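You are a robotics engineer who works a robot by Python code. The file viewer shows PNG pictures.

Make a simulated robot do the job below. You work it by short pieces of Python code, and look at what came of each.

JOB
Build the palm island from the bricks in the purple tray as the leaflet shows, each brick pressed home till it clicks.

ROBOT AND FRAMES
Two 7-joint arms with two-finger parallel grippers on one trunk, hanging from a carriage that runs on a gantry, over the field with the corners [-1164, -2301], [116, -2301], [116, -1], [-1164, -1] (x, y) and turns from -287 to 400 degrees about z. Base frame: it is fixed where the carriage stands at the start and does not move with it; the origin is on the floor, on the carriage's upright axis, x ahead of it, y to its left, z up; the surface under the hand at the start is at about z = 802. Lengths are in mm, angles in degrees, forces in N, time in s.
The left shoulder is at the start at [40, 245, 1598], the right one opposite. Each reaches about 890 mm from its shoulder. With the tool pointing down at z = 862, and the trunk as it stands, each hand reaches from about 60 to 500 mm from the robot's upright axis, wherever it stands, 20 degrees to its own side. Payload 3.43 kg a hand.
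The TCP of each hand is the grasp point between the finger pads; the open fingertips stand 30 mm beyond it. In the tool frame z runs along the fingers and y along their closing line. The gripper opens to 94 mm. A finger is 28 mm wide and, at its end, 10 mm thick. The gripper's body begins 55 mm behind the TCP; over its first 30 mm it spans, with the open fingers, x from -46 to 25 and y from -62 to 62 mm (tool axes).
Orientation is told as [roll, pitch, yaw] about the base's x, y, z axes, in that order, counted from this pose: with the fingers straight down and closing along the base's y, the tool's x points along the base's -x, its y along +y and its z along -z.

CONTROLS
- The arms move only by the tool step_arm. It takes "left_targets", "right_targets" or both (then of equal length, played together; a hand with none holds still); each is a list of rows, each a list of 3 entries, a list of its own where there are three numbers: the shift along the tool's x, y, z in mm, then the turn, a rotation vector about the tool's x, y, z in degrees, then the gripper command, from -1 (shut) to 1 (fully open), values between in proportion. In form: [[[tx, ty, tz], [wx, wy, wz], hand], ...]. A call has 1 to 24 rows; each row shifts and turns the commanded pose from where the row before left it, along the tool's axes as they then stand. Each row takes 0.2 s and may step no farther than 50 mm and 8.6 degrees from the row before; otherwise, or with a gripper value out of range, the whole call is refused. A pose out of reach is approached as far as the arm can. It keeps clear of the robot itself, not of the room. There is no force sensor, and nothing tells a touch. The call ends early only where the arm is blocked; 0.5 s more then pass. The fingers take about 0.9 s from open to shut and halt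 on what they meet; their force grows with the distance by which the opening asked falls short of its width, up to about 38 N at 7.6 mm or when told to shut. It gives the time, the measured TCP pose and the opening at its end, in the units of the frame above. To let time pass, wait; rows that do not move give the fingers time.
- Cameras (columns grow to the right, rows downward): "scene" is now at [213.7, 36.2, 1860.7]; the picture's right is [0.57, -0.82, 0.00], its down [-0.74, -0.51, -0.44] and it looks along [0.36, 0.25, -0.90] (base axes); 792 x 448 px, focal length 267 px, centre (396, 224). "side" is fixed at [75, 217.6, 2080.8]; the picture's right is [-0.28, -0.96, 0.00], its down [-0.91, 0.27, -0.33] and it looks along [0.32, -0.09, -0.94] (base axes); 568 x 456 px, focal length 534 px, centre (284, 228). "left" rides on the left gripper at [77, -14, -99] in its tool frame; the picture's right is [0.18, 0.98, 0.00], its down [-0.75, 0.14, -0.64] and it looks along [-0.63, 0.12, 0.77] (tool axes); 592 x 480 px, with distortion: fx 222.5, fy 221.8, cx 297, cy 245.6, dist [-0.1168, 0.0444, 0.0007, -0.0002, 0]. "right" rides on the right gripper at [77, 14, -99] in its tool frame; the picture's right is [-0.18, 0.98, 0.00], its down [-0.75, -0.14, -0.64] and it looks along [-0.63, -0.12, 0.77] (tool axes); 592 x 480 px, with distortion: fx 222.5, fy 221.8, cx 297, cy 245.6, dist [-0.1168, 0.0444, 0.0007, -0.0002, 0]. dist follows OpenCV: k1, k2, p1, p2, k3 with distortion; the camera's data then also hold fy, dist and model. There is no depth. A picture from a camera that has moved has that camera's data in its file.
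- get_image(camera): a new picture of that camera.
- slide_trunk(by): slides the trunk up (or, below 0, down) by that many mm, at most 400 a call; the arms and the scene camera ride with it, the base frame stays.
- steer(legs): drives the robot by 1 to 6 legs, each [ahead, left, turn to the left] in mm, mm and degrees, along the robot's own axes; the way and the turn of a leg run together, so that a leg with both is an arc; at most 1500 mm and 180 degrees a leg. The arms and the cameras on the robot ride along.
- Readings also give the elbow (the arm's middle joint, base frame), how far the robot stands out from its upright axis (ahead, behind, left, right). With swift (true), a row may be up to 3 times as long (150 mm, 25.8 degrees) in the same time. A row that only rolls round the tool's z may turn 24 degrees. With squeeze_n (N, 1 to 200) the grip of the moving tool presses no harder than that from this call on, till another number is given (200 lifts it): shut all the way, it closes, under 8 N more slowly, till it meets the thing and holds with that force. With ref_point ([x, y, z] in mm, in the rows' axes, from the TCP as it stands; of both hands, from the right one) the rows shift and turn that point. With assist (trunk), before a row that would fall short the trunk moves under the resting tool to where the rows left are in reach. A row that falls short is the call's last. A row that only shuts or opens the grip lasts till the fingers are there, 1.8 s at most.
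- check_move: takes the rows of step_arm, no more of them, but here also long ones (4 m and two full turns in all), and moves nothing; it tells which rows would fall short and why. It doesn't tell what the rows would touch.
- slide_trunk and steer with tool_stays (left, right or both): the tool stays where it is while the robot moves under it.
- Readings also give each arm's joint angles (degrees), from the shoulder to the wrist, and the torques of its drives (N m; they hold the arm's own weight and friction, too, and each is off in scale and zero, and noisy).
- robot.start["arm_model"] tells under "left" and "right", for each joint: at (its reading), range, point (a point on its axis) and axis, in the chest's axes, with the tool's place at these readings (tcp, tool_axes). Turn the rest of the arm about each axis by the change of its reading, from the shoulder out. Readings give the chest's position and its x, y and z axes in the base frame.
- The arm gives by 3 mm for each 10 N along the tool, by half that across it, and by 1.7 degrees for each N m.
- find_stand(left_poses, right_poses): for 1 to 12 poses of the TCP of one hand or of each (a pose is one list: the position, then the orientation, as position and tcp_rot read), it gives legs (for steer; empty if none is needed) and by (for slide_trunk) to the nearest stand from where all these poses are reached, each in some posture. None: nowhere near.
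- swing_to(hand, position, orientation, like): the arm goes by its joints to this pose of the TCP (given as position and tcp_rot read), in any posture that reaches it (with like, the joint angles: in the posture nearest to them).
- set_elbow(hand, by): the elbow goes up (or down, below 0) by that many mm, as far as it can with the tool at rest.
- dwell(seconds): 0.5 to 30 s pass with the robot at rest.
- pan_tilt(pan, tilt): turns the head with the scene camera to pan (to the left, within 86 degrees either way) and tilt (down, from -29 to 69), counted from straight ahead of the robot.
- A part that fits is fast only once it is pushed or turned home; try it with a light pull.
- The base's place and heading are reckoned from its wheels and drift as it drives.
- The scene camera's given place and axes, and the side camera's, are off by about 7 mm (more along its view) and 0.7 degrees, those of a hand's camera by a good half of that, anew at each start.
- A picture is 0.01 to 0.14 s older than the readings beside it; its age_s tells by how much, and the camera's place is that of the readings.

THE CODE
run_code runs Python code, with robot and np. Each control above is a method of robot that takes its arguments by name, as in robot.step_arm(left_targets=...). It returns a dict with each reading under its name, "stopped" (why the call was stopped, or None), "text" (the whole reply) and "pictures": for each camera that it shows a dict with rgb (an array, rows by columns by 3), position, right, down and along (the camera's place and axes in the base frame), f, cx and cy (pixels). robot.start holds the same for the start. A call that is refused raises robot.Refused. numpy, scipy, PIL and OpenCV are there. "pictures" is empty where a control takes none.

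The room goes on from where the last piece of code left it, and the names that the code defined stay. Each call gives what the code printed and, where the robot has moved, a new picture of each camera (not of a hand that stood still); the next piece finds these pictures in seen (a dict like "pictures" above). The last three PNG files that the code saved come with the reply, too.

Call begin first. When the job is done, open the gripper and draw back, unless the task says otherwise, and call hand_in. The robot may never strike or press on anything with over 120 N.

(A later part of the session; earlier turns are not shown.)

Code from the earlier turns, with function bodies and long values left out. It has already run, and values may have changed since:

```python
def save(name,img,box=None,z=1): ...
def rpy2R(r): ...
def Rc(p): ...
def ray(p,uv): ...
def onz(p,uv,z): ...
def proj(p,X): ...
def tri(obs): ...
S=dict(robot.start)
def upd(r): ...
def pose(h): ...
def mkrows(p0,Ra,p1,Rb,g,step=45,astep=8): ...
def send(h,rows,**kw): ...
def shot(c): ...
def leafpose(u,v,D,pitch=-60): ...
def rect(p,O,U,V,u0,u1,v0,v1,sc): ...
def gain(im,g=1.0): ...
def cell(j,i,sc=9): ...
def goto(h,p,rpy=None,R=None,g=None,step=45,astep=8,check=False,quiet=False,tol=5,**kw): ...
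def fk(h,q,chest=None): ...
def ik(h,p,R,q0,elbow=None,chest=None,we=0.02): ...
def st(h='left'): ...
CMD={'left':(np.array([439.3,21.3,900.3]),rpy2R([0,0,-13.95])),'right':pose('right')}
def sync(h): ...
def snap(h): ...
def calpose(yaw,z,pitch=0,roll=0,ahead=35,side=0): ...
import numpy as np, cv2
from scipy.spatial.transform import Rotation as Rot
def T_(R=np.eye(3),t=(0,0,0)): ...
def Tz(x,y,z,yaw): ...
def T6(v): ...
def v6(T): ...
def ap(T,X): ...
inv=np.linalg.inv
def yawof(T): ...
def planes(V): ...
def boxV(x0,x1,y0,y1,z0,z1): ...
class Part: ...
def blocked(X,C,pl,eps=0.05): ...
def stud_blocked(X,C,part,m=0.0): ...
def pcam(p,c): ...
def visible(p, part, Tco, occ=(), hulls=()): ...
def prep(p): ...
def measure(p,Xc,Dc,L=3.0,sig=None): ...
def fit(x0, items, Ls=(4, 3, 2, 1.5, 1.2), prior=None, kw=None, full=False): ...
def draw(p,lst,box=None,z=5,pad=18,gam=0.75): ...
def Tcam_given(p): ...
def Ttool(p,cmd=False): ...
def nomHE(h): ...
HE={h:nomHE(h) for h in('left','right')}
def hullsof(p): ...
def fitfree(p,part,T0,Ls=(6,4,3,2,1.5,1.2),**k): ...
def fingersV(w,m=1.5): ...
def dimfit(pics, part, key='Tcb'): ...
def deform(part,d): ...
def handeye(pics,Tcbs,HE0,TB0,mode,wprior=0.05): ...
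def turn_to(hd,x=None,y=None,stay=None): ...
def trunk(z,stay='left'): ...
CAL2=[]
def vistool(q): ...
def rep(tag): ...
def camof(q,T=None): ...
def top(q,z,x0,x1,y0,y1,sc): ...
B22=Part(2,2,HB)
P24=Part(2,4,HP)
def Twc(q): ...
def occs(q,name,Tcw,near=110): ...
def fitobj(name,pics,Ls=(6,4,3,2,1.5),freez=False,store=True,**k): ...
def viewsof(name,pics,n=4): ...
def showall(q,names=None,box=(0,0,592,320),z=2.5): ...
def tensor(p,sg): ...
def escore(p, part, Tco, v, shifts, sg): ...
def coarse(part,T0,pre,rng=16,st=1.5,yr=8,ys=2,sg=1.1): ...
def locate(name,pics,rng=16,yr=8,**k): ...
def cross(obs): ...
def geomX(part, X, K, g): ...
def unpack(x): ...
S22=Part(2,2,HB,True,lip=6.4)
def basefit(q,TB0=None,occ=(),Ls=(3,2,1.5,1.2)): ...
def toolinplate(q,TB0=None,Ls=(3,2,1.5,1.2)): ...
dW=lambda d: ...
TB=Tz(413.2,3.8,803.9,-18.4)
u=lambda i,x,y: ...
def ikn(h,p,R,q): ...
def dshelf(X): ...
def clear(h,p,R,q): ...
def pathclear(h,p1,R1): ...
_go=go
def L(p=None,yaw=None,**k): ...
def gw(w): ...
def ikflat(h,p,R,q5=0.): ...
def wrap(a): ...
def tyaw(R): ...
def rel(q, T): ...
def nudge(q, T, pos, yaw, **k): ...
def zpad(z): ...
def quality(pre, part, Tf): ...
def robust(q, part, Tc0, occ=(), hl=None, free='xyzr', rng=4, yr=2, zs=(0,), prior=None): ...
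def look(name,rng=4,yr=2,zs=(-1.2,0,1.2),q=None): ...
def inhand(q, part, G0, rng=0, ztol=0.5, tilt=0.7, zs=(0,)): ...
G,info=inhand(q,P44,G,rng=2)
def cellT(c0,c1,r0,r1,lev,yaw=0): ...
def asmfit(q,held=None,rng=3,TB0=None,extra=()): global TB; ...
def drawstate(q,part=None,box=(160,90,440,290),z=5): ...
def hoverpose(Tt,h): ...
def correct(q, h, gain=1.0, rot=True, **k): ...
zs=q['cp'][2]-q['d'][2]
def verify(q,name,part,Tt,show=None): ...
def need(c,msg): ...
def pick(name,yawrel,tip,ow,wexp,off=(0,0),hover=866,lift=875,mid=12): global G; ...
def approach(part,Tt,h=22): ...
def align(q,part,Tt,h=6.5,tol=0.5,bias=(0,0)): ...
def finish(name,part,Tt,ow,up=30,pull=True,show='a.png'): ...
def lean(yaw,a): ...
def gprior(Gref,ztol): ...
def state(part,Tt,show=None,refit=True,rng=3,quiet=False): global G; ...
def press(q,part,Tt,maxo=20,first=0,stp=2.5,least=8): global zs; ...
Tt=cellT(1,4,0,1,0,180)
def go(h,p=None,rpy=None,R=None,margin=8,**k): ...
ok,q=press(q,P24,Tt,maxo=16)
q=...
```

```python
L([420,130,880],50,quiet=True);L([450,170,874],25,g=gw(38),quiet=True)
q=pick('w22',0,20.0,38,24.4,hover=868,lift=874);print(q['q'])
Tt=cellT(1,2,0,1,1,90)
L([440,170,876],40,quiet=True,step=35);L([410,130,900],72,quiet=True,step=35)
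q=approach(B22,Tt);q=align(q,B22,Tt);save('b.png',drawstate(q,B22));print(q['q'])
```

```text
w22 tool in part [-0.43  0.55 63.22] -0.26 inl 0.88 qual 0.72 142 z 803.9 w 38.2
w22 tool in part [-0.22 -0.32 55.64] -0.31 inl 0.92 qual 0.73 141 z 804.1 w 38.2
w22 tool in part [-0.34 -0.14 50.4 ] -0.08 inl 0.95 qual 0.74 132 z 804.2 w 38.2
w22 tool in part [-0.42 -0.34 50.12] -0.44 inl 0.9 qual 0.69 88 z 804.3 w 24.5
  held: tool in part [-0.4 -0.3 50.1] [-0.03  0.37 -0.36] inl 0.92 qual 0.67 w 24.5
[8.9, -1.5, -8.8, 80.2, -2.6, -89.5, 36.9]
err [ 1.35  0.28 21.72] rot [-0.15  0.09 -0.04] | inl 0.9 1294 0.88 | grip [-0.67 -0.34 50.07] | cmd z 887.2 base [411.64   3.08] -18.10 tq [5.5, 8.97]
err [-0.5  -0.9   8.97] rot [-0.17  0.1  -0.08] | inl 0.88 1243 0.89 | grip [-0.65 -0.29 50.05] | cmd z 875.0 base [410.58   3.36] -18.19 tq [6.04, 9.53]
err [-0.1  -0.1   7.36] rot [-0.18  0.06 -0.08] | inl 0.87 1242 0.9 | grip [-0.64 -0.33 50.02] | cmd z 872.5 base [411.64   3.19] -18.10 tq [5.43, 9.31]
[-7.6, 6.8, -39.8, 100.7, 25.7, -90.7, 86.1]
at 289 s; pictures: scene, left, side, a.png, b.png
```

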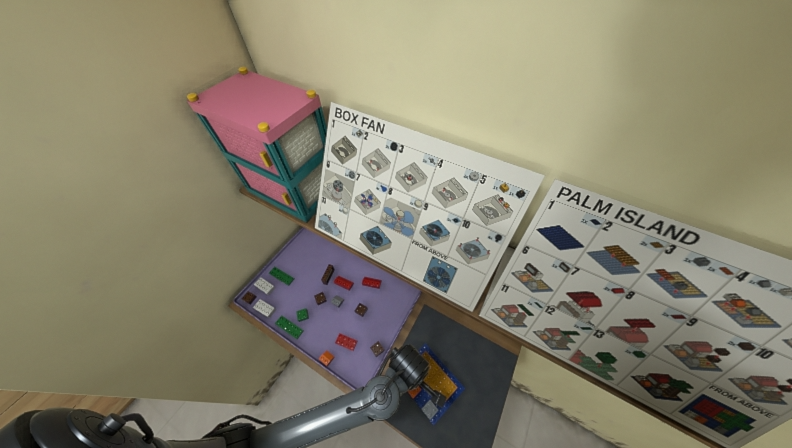

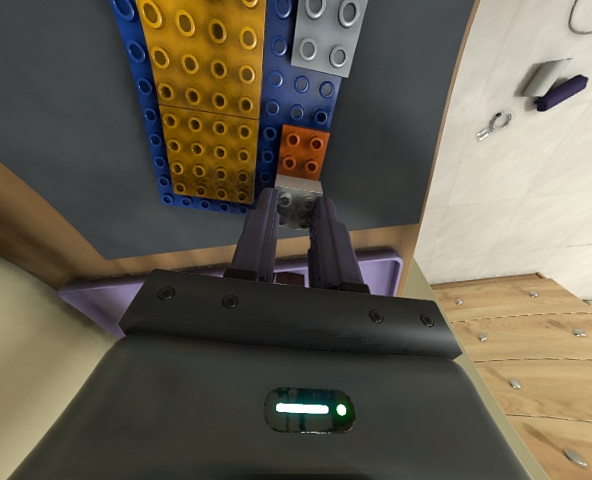

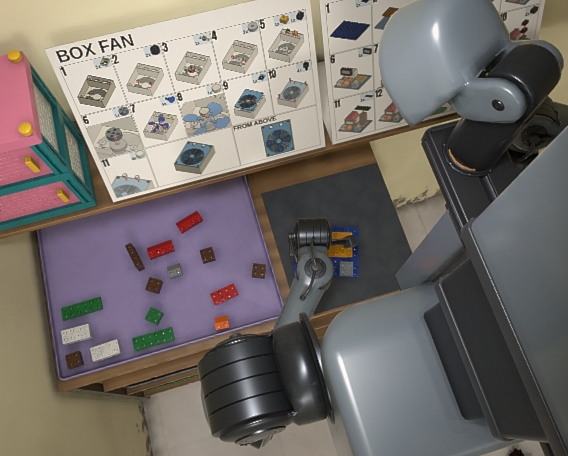

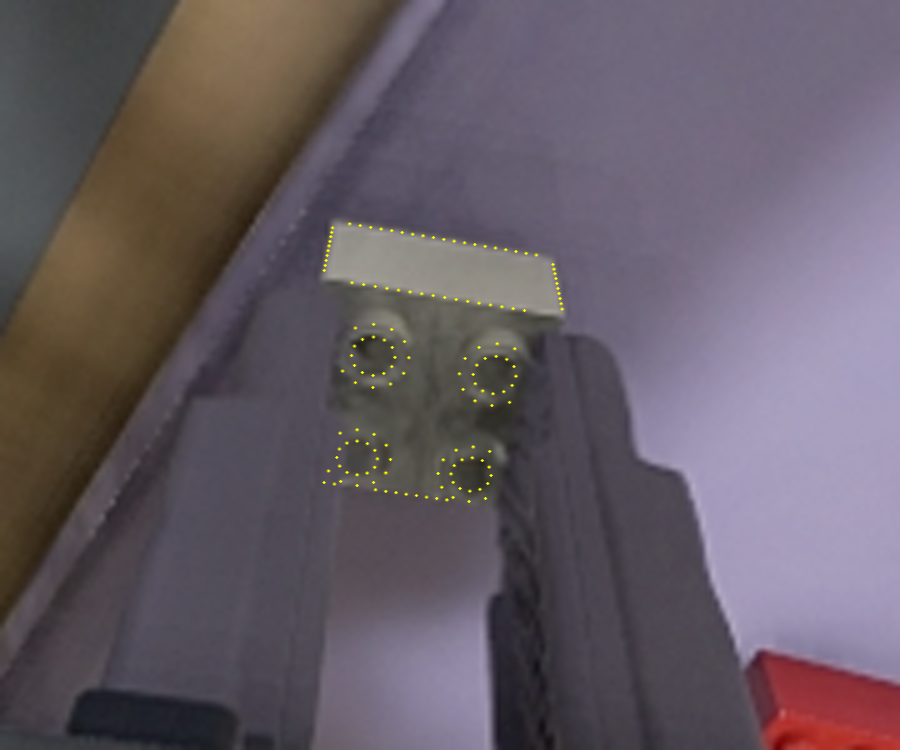

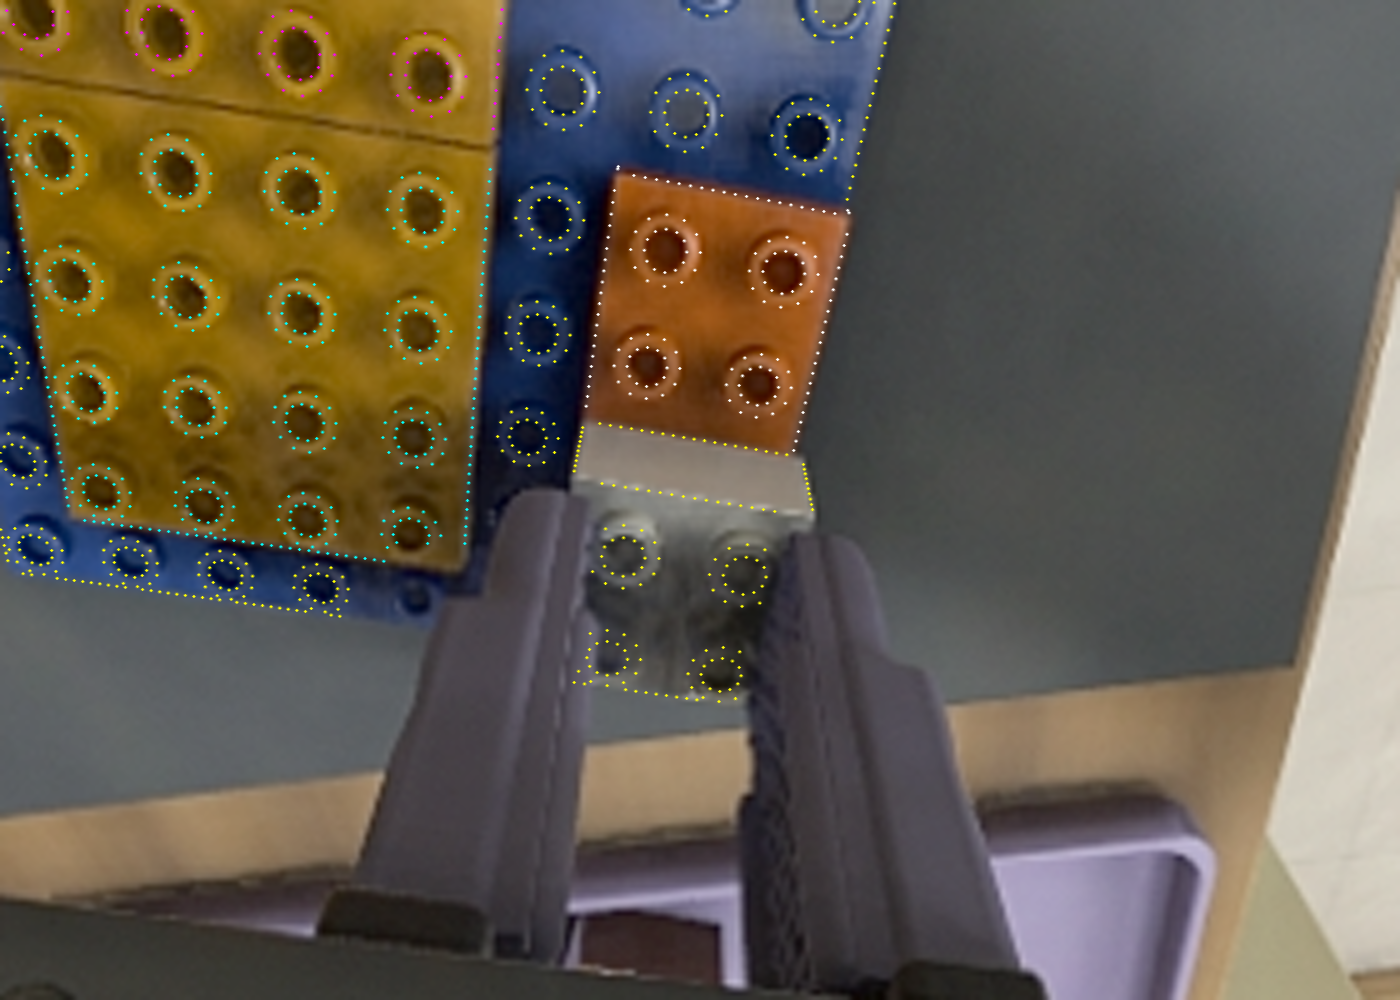

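```python
ok,q=press(q,B22,Tt,maxo=14)
if ok:
    q=finish('w22',B22,Tt,36,up=30)
    L([360,200,900],85,quiet=True);L([325,295,885],100,g=gw(44),quiet=True);print(S['left_joint angles'])
    L([312,295,872],176,check=True);print(pathclear('left',np.array([312,295,872.]),rpy2R([0,0,176])))
```

```text
err [0.12 0.13 3.15] rot [ 0.    0.08 -0.09] | inl 0.87 1213 0.9 | grip [-0.48 -0.3  49.98] | cmd z 867.1 base [409.94   2.31] -18.00 tq [5.28, 8.23]
  0.0 err [0.11 0.1  2.77] rot [-0.09  0.11 -0.09] | inl 0.88 1196 0.91 | grip [-0.49 -0.31 49.93] | cmd z 865.1 base [409.93   2.35] -18.03 tq [4.9, 6.87]
 -2.5 err [0.11 0.01 0.74] rot [ 0.11  0.2  -0.11] | inl 0.86 1309 0.85 | grip [-0.24 -0.29 49.86] | cmd z 862.6 base [409.95   3.13] -18.03 tq [4.51, 6.63]
 -8.0 err [ 0.06  0.03 -0.08] rot [ 0.09  0.19 -0.15] | inl 0.87 1216 0.86 | grip [-0.17 -0.31 49.78] | cmd z 857.1 base [411.01   3.25] -18.07 tq [3.1, 2.52]
eased err [0.05 0.03 0.  ] rot [ 0.09  0.17 -0.12] | inl 0.88 1186 0.84 | grip [-0.18 -0.3  49.72] | cmd z 864.3 base [411.12   3.2 ] -18.08 tq [5.88, 9.79]
CLICK
pull  err [ 0.07 -0.01  0.07] rot [ 0.14  0.16 -0.13] | inl 0.88 1207 0.87 | grip [-0.12 -0.28 49.66] | cmd z 867.3 base [410.3    2.06] -18.10 tq [5.69, 9.48]
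   base z 805.6
verify w22 err [ 0.42 -0.33  0.87] [ 0.08 -0.51 -0.5 ] inl 0.89 0.97 0.85
[-28.0, -3.1, 4.3, 116.8, 26.7, -88.5, 68.2]
every row is in reach
(np.float64(134.93205721649323), np.float64(317.4025572483116), np.float64(0.2959494625416522), array([-25.44,  -3.86,  -0.25, 113.38,  60.01, -85.85, 114.61]))
at 300 s; pictures: scene, left, side, a.png
```

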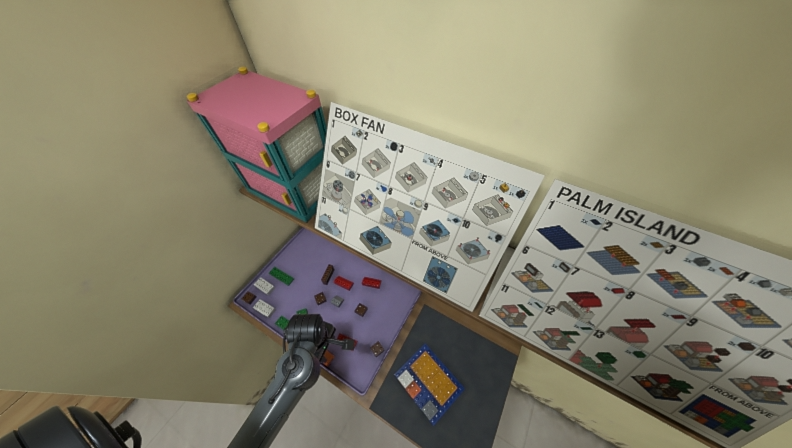

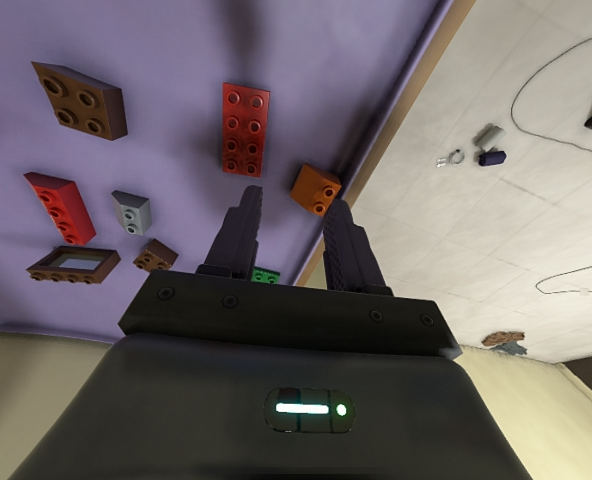

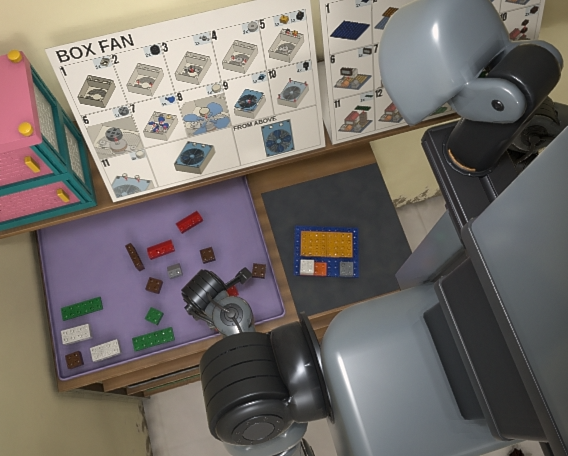

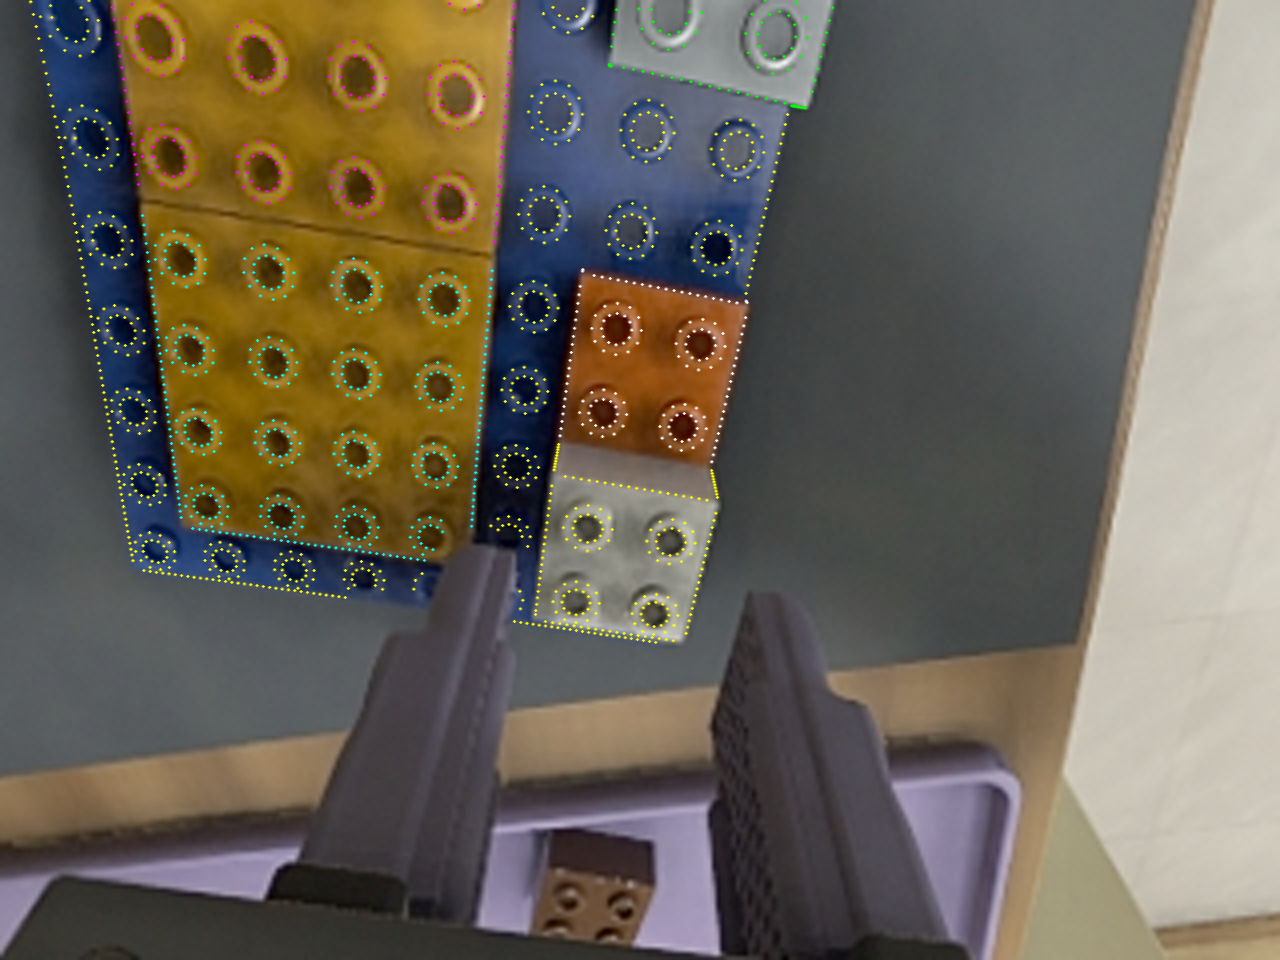

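```python
L([312,295,872],176,quiet=True)
q=pick('os',180,6.5,44,30.6,hover=866,lift=885);print(q['q'])
Tt=cellT(3,4,0,1,1,-90)
L([360,220,900],120,quiet=True);L([385,120,900],72,quiet=True)
q=approach(S22,Tt,h=32);q=align(q,S22,Tt,h=25,bias=(0,-0.8));save('b.png',drawstate(q,S22));print(q['q'])
```

```text
os tool in part [ 0.62 -0.65 62.27] -179.68 inl 0.98 qual 0.77 111 z 804.1 w 44.4
os tool in part [-0.04  0.13 57.02] 179.76 inl 0.97 qual 0.75 112 z 803.7 w 44.4
os tool in part [-0.32 -0.11 36.56] 179.57 inl 0.95 qual 0.76 114 z 804.0 w 44.4
os tool in part [-0.5   0.15 36.78] 179.54 inl 0.93 qual 0.69 72 z 803.8 w 30.4
  held: tool in part [-0.45  0.21 36.89] [ -0.14  -0.13 179.59] inl 0.94 qual 0.66 w 30.4
[-30.1, -2.9, 2.2, 118.1, 36.4, -87.4, 136.3]
err [-0.06 -0.64 32.66] rot [-0.32 -0.14  0.22] | inl 0.92 1410 0.95 | grip [-0.5   0.32 36.95] | cmd z 884.0 base [410.14   2.21] -18.17 tq [5.27, 9.69]
err [ 0.27 -1.11 27.98] rot [ 0.05  0.24 -0.29] | inl 0.91 1420 0.92 | grip [-0.48  0.33 37.01] | cmd z 879.3 base [409.22   3.16] -18.26 tq [5.49, 9.82]
err [-0.39 -0.48 24.84] rot [-0.04  0.19 -0.26] | inl 0.91 1407 0.94 | grip [-0.44  0.33 37.08] | cmd z 876.3 base [410.43   3.  ] -18.27 tq [5.8, 9.64]
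[-7.1, 6.5, -40.7, 100.9, 6.2, -91.5, 106.1]
at 315 s; pictures: scene, left, side, a.png, b.png
```

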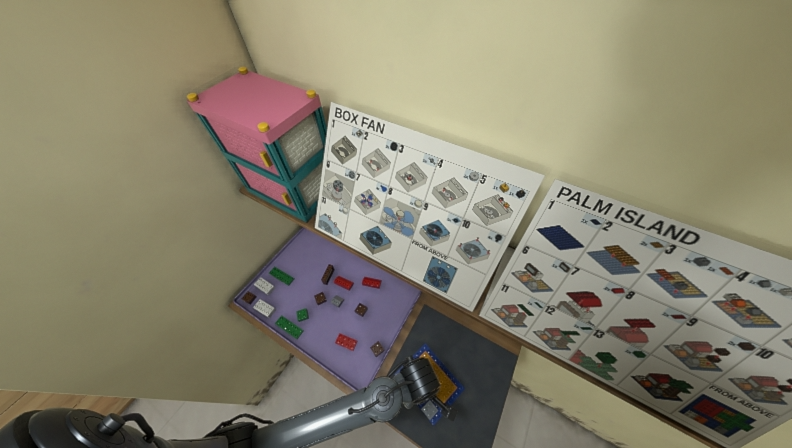

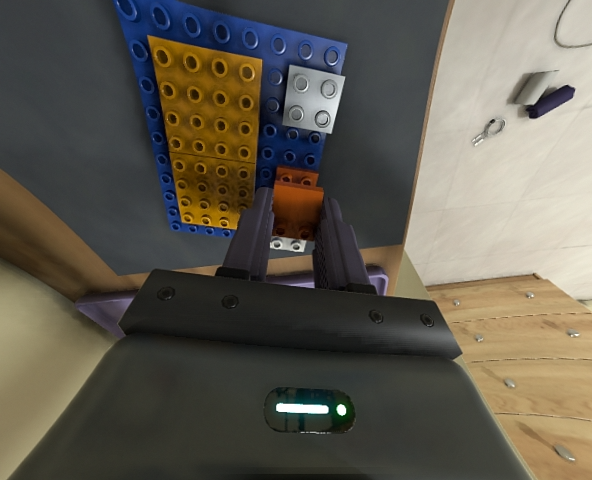

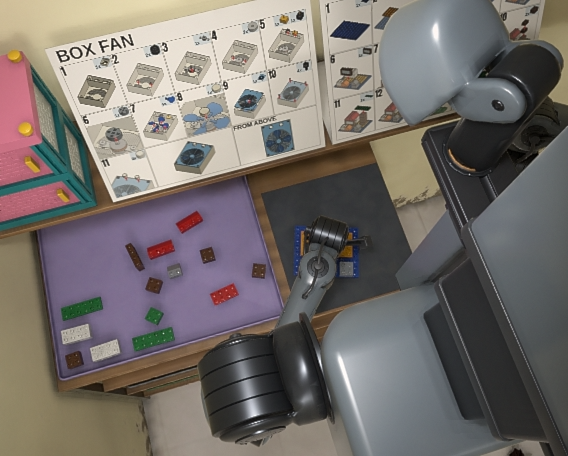

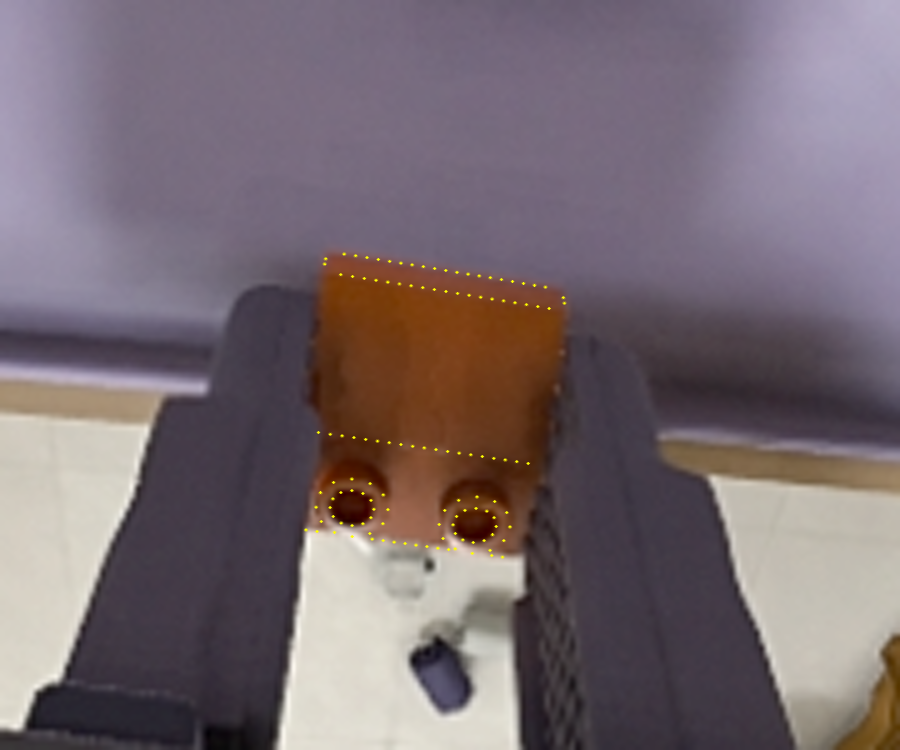

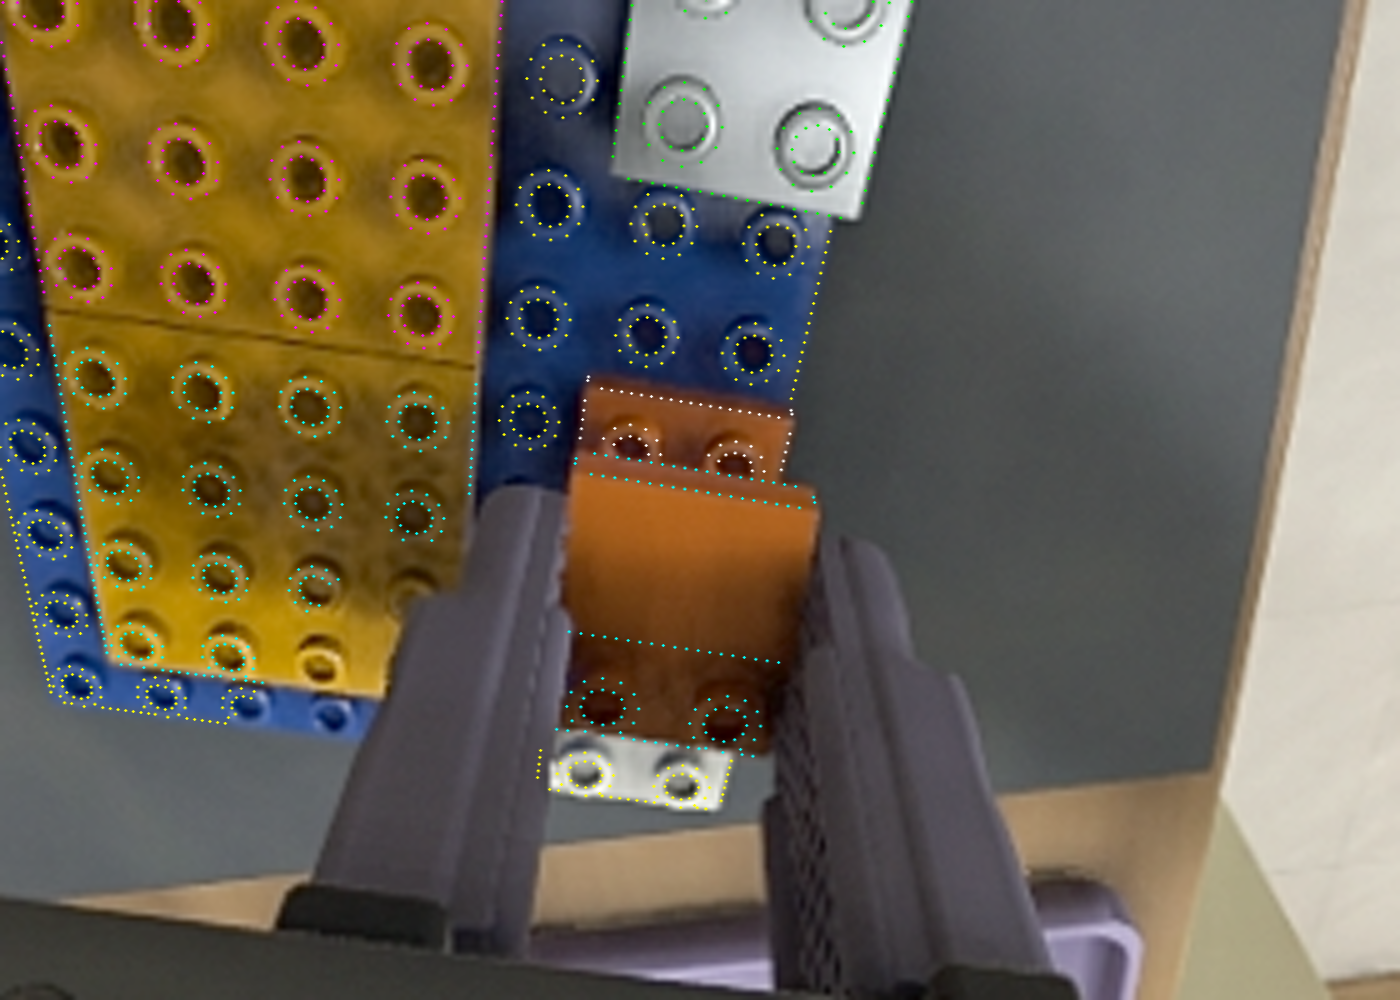

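```python
q=state(S22,Tt);q['d']=q['d']-[0,-1.0,0];correct(q,14,gain=0.6,step=3);q=state(S22,Tt)
need(q['d'][2]<16,'caught')
q=align(q,S22,Tt,bias=(0,-0.2))
ok,q=press(q,S22,Tt,maxo=14)
if ok: q=finish('os',S22,Tt,39,up=40)
```

```text
err [-0.4  -0.45 24.78] rot [-0.02  0.19 -0.28] | inl 0.92 1402 0.93 | grip [-0.41  0.35 37.14] | cmd z 876.3 base [410.44   3.  ] -18.28 tq [5.8, 9.64]
err [-0.18 -1.61 14.04] rot [-0.01  0.24 -0.31] | inl 0.92 1341 0.96 | grip [-0.36  0.33 37.15] | cmd z 865.6 base [411.42   3.  ] -18.28 tq [5.32, 9.82]
err [ 0.77 -0.18  9.41] rot [0.05 0.22 0.19] | inl 0.9 1328 0.94 | grip [-0.39  0.33 37.13] | cmd z 861.0 base [409.95   1.94] -18.29 tq [5.78, 9.75]
err [-0.14  0.33  6.28] rot [-0.03  0.2   0.18] | inl 0.9 1299 0.95 | grip [-0.39  0.32 37.13] | cmd z 858.1 base [410.55   3.15] -18.27 tq [5.78, 9.56]
err [-0.01 -1.09  6.34] rot [0.04 0.19 0.15] | inl 0.9 1304 0.93 | grip [-0.38  0.34 37.11] | cmd z 858.3 base [410.67   2.96] -18.27 tq [5.54, 9.27]
err [ 0.67 -0.33  6.31] rot [0.03 0.22 0.17] | inl 0.9 1298 0.95 | grip [-0.4   0.32 37.09] | cmd z 858.5 base [409.9    3.14] -18.27 tq [6.21, 9.4]
err [-0.11  0.23  7.31] rot [-0.03  0.22  0.17] | inl 0.91 1310 0.95 | grip [-0.4   0.34 37.1 ] | cmd z 858.7 base [410.14   2.94] -18.27 tq [5.93, 9.18]
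err [ 0.38 -0.02  2.97] rot [0.04 0.06 0.22] | inl 0.9 1262 0.94 | grip [-0.38  0.35 37.15] | cmd z 853.4 base [411.33   3.5 ] -18.18 tq [5.53, 8.2]
  0.0 err [0.43 0.01 2.95] rot [0.15 0.12 0.25] | inl 0.91 1262 0.93 | grip [-0.35  0.34 37.17] | cmd z 851.4 base [411.4    3.44] -18.22 tq [5.13, 7.05]
 -2.5 err [ 0.45 -0.02  2.87] rot [ 0.2  -0.11  0.28] | inl 0.9 1258 0.95 | grip [-0.34  0.35 37.19] | cmd z 848.9 base [411.39   3.65] -18.16 tq [2.76, 4.63]
 -5.0 err [ 0.48 -0.01  2.84] rot [0.29 0.02 0.3 ] | inl 0.9 1264 0.93 | grip [-0.35  0.34 37.22] | cmd z 846.4 base [411.44   3.64] -18.17 tq [2.69, 2.98]
 -7.5 err [0.47 0.03 2.75] rot [ 0.26 -0.07  0.3 ] | inl 0.9 1269 0.94 | grip [-0.33  0.36 37.23] | cmd z 843.9 base [411.39   3.57] -18.18 tq [2.05, 0.37]
-10.0 err [0.47 0.03 2.71] rot [0.25 0.04 0.31] | inl 0.9 1273 0.95 | grip [-0.32  0.35 37.24] | cmd z 841.4 base [411.4   3.5] -18.18 tq [1.01, -1.22]
-12.5 err [0.43 0.35 2.19] rot [0.09 0.13 0.33] | inl 0.9 1292 0.92 | grip [ 0.06  0.44 37.12] | cmd z 838.9 base [410.46   2.78] -18.21 tq [-0.01, -3.45]
eased err [0.4  0.28 2.3 ] rot [ 0.14 -0.01  0.24] | inl 0.9 1251 0.92 | grip [-0.02  0.45 36.98] | cmd z 850.9 base [410.54   2.78] -18.22 tq [4.44, 6.96]
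NO CLICK
at 326 s; pictures: scene, left, side
```

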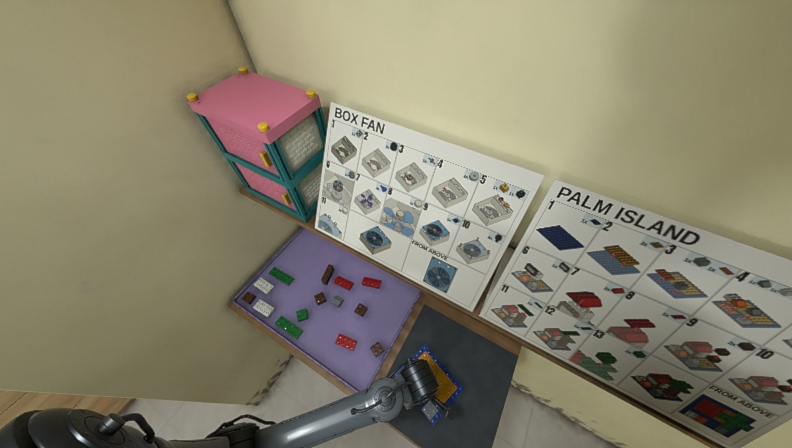

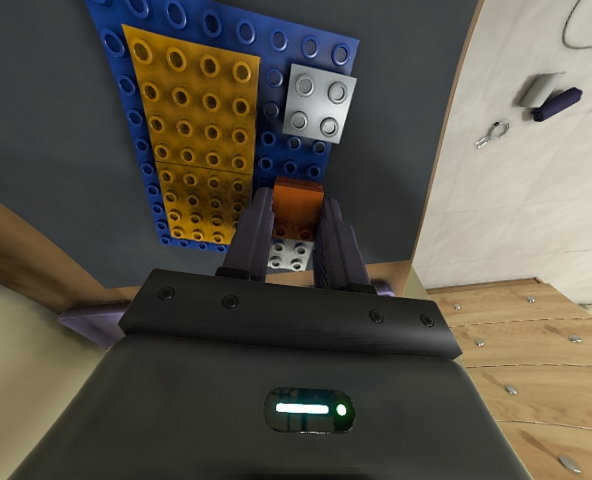

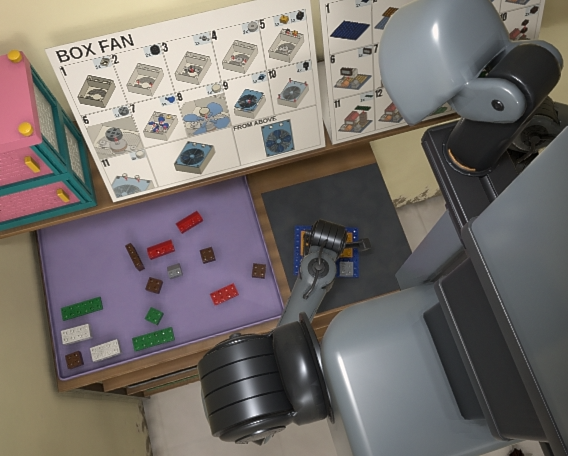

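```python
q=state(S22,Tt)
save('a.png',drawstate(q,S22,box=(230,140,370,290),z=8))
im=q['rgb'][140:290,230:370];save('b.png',(255*(im/255.)**0.6).astype(np.uint8),None,8)
print(S['right_position'],S['right_joint angles'])
```

```text
err [0.39 0.22 2.39] rot [ 0.12 -0.01  0.23] | inl 0.9 1249 0.92 | grip [-0.07  0.45 36.88] | cmd z 850.9 base [410.54   2.78] -18.22 tq [4.44, 6.96]
[370.5, -299.3, 1035.6] [51.2, 67.5, -73.2, 129.8, -83.8, -23.0, 148.8]
at 326 s; pictures: a.png, b.png
```

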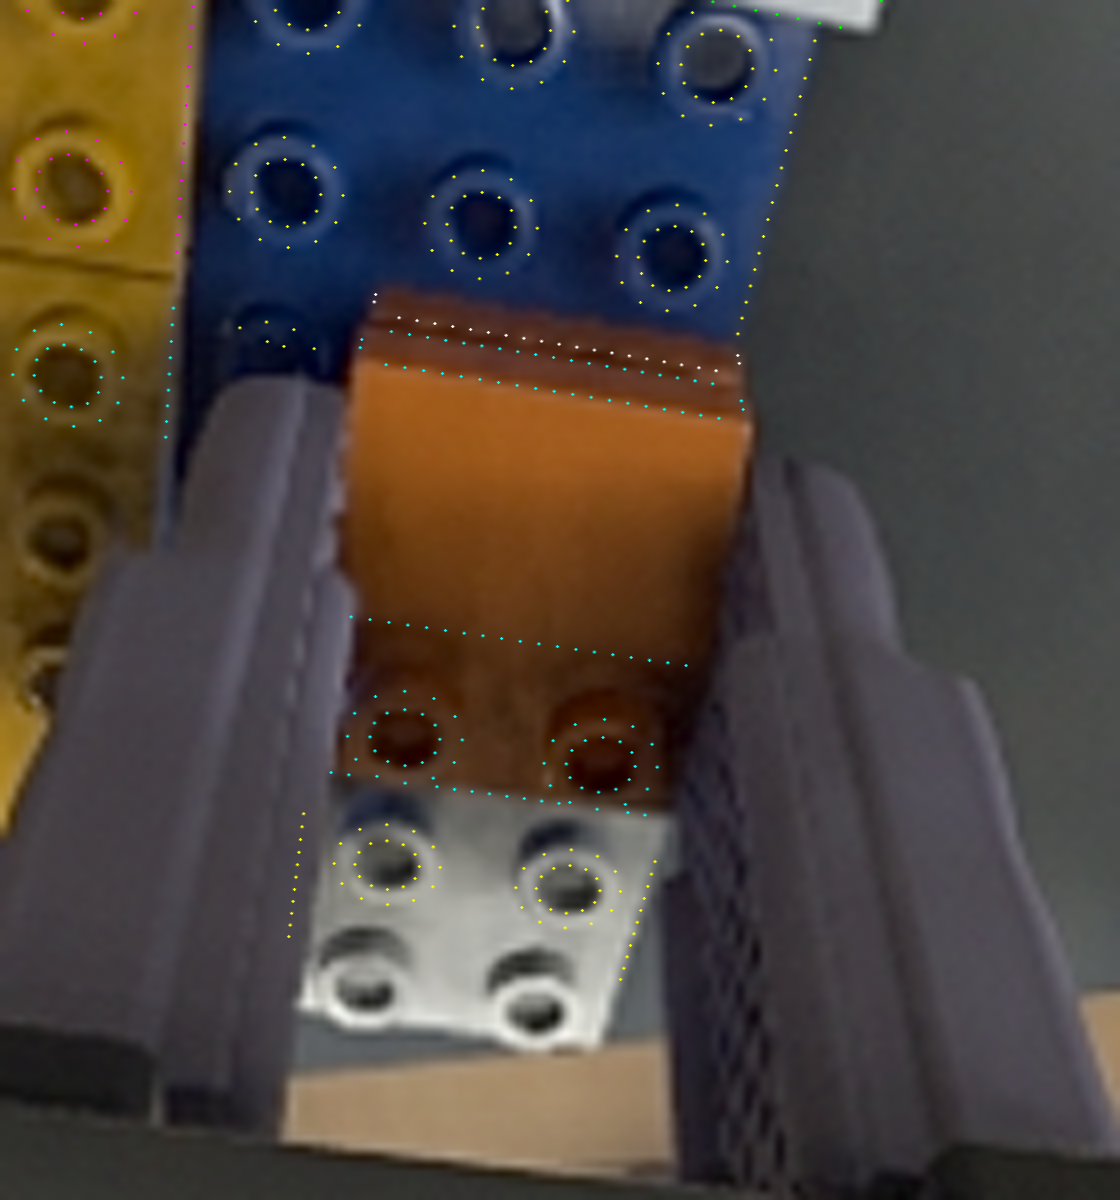

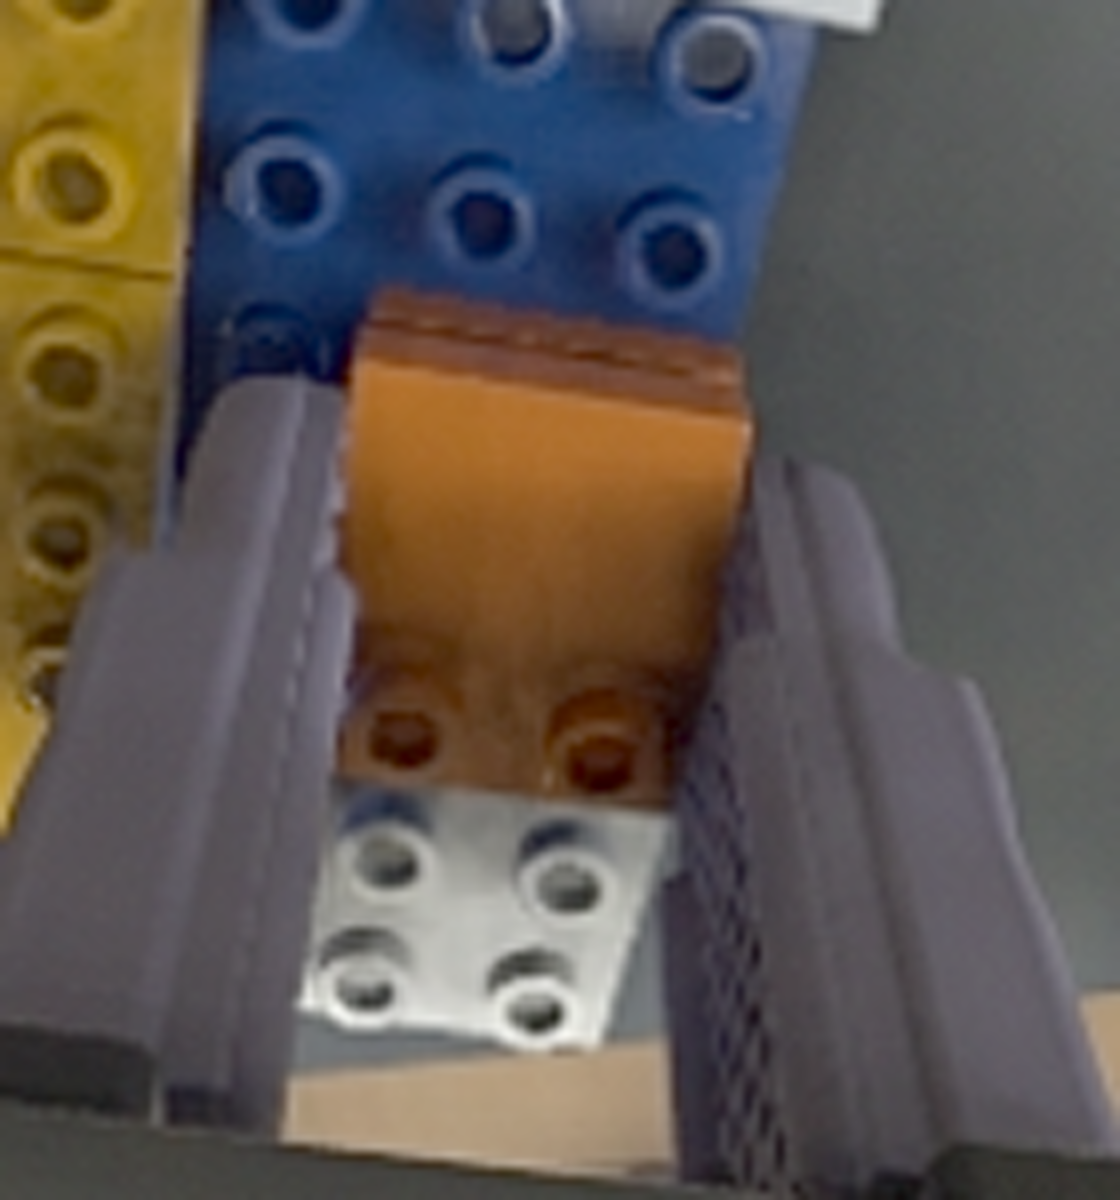

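```python
qq=CAL2[7];save('a.png',(255*(qq['rgb'][170:300,110:460]/255.)**0.55).astype(np.uint8),None,4.4)
ct=camof(qq,HE['left'])
def ony(uv,y):
    d=ray(ct,uv);o=ct['position'];t=(y-o[1])/d[:,1];return o+d*t[:,None]
# grid on the right-hand finger's inner face
im=cv2.resize((255*(qq['rgb'][190:300,340:420]/255.)**0.5).astype(np.uint8),None,fx=11,fy=11,interpolation=cv2.INTER_CUBIC)
save('b.png',im)
r=rect(ct,np.array([0,47,0.]),np.array([1.,0,0]),np.array([0,0,-1.]),-30,30,-40,50,10);r2=rect(ct,np.array([0,-47,0.]),np.array([1.,0,0]),np.array([0,0,-1.]),-30,30,-40,50,10)
r=(255*(np.hstack([r,r2])/255.)**0.5).astype(np.uint8)
for o in(0,600):
    for x in(-20,-14,0,14,20): cv2.line(r,(o+(x+30)*10,0),(o+(x+30)*10,900),(255,255,0) if abs(x)==14 else (0,255,255),1)
for z in(30,20,10,0,-10): cv2.line(r,(0,(50+z)*10),(1200,(50+z)*10),(0,255,0),1)
save('c.png',r)
```

```text
at 326 s; pictures: a.png, b.png, c.png
```

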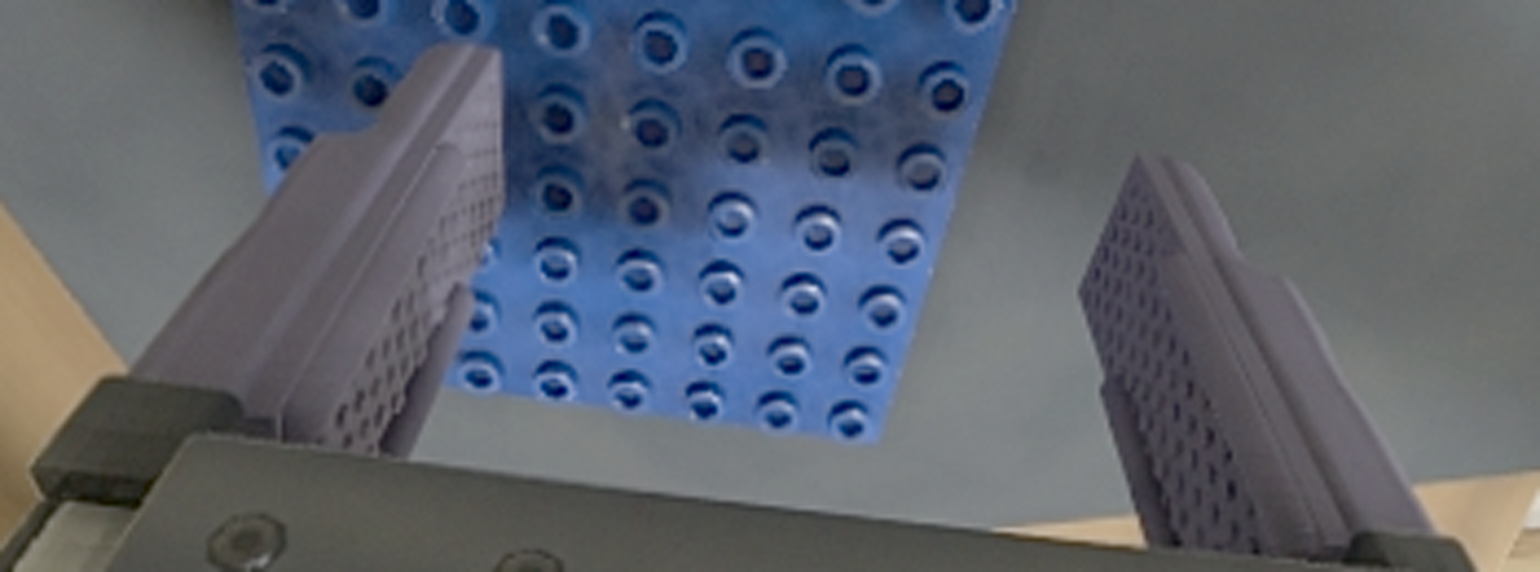

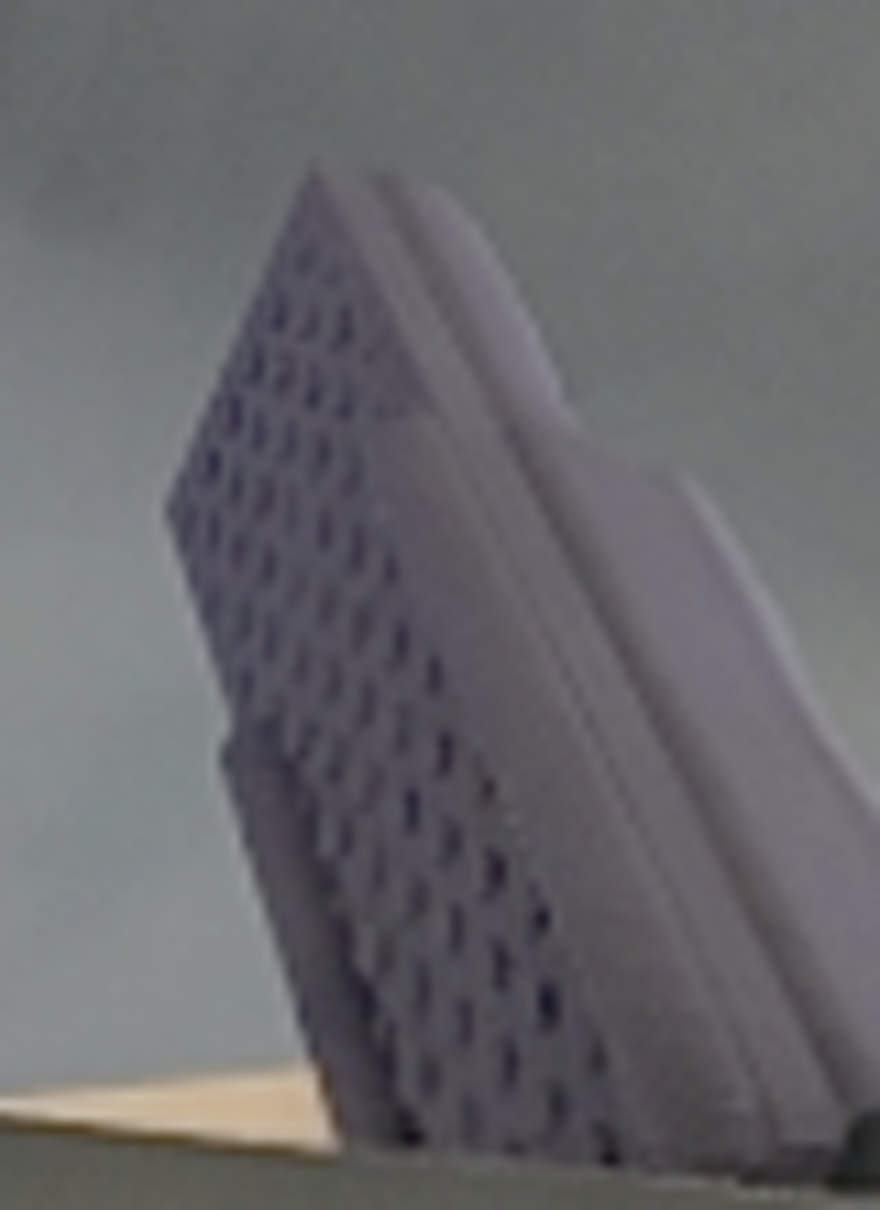

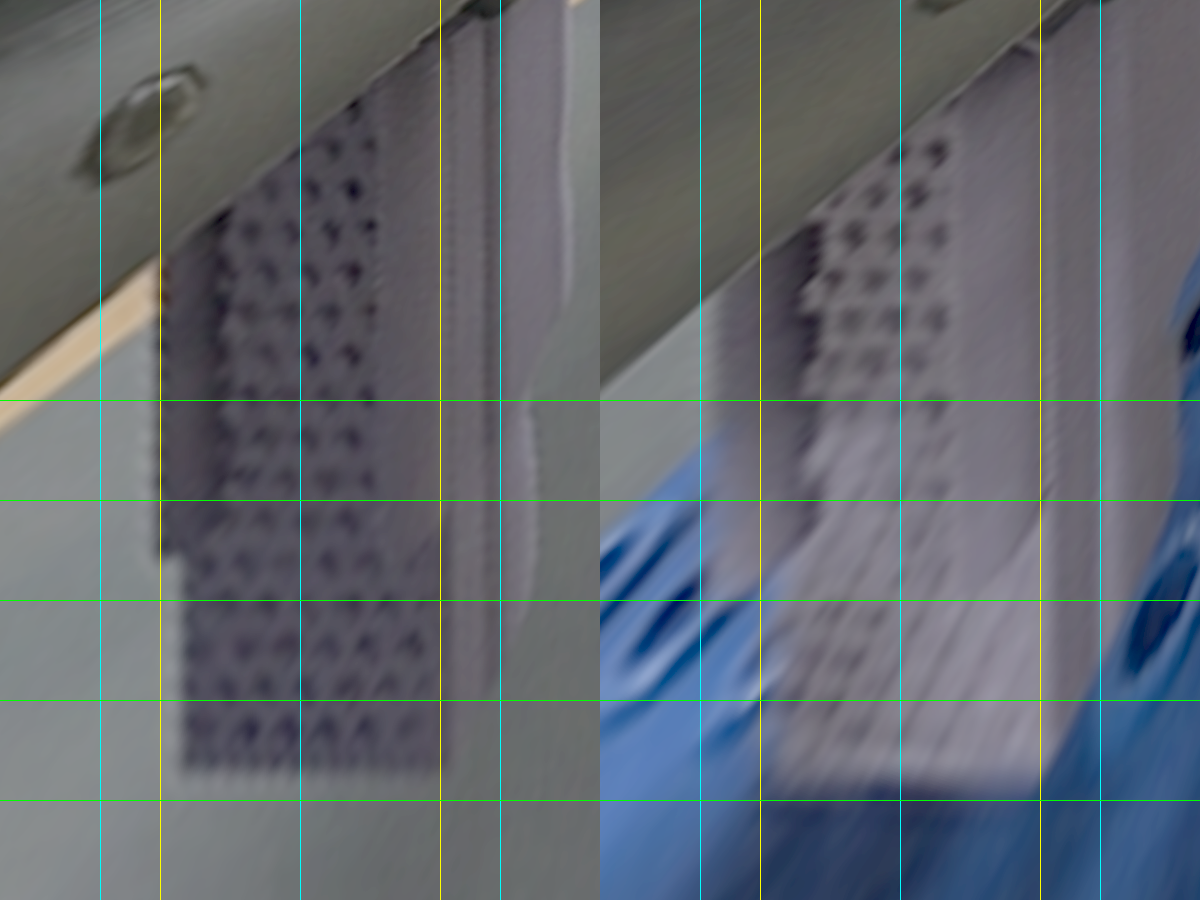

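```python
dW=lambda d:TB[:3,:3]@np.array(d,float)
L(CMD['left'][0]+[0,0,6],hold=2,quiet=True,step=2);q=state(S22,Tt,rng=1.5)
for i in range(4):
    q['d']=q['d']-[-0.15,-0.2,0]
    if np.abs(q['d'][:2]).max()<0.3: break
    correct(q,5.5,gain=0.5,rot=False);q=state(S22,Tt,rng=1.5)
zs=q['cp'][2]-q['d'][2];xy=CMD['left'][0][:2]
for h in(3.5,2,0.5,-1,-3):
    L(np.r_[xy,zs+h],hold=2,quiet=True,tol=15);print(h,end=' ');q=state(S22,Tt,rng=1.5)
```

```text
err [-0.49 -0.62  5.59] rot [0.03 0.14 0.25] | inl 0.9 1286 0.87 | grip [-0.12  0.42 36.8 ] | cmd z 856.9 base [410.63   3.74] -18.27 tq [5.93, 9.13]
err [0.32 0.24 5.84] rot [0.05 0.18 0.26] | inl 0.9 1297 0.95 | grip [-0.17  0.39 36.67] | cmd z 856.8 base [410.15   2.99] -18.19 tq [6.14, 9.27]
err [0.28 0.09 5.83] rot [0.05 0.16 0.24] | inl 0.9 1296 0.93 | grip [-0.22  0.39 36.59] | cmd z 856.5 base [409.97   2.94] -18.27 tq [5.78, 9.32]
err [-1.21 -0.1   4.88] rot [0.02 0.14 0.28] | inl 0.9 1286 0.9 | grip [-0.25  0.42 36.57] | cmd z 856.1 base [411.13   2.11] -18.27 tq [5.81, 9.28]
err [0.23 0.01 6.  ] rot [0.03 0.16 0.24] | inl 0.91 1294 0.93 | grip [-0.28  0.38 36.5 ] | cmd z 856.7 base [409.93   2.83] -18.27 tq [5.88, 9.43]
3.5 err [0.36 0.09 2.92] rot [0.06 0.1  0.29] | inl 0.9 1259 0.95 | grip [-0.28  0.42 36.53] | cmd z 854.3 base [410.15   3.59] -18.27 tq [5.63, 9.58]
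2 err [0.35 0.05 2.72] rot [0.05 0.16 0.28] | inl 0.89 1306 0.94 | grip [-0.27  0.41 36.56] | cmd z 852.8 base [410.11   3.56] -18.28 tq [5.44, 8.7]
0.5 err [0.36 0.06 2.68] rot [0.03 0.17 0.29] | inl 0.9 1253 0.94 | grip [-0.25  0.42 36.59] | cmd z 851.3 base [410.2    3.57] -18.27 tq [4.76, 7.04]
-1 err [0.37 0.08 2.67] rot [0.09 0.07 0.31] | inl 0.88 1351 0.94 | grip [-0.23  0.44 36.6 ] | cmd z 849.8 base [410.18   3.62] -18.27 tq [3.77, 6.01]
-3 err [0.38 0.06 2.66] rot [0.09 0.12 0.27] | inl 0.91 1247 0.93 | grip [-0.25  0.43 36.6 ] | cmd z 847.8 base [410.33   3.7 ] -18.17 tq [3.13, 4.33]
at 333 s; pictures: scene, side
```

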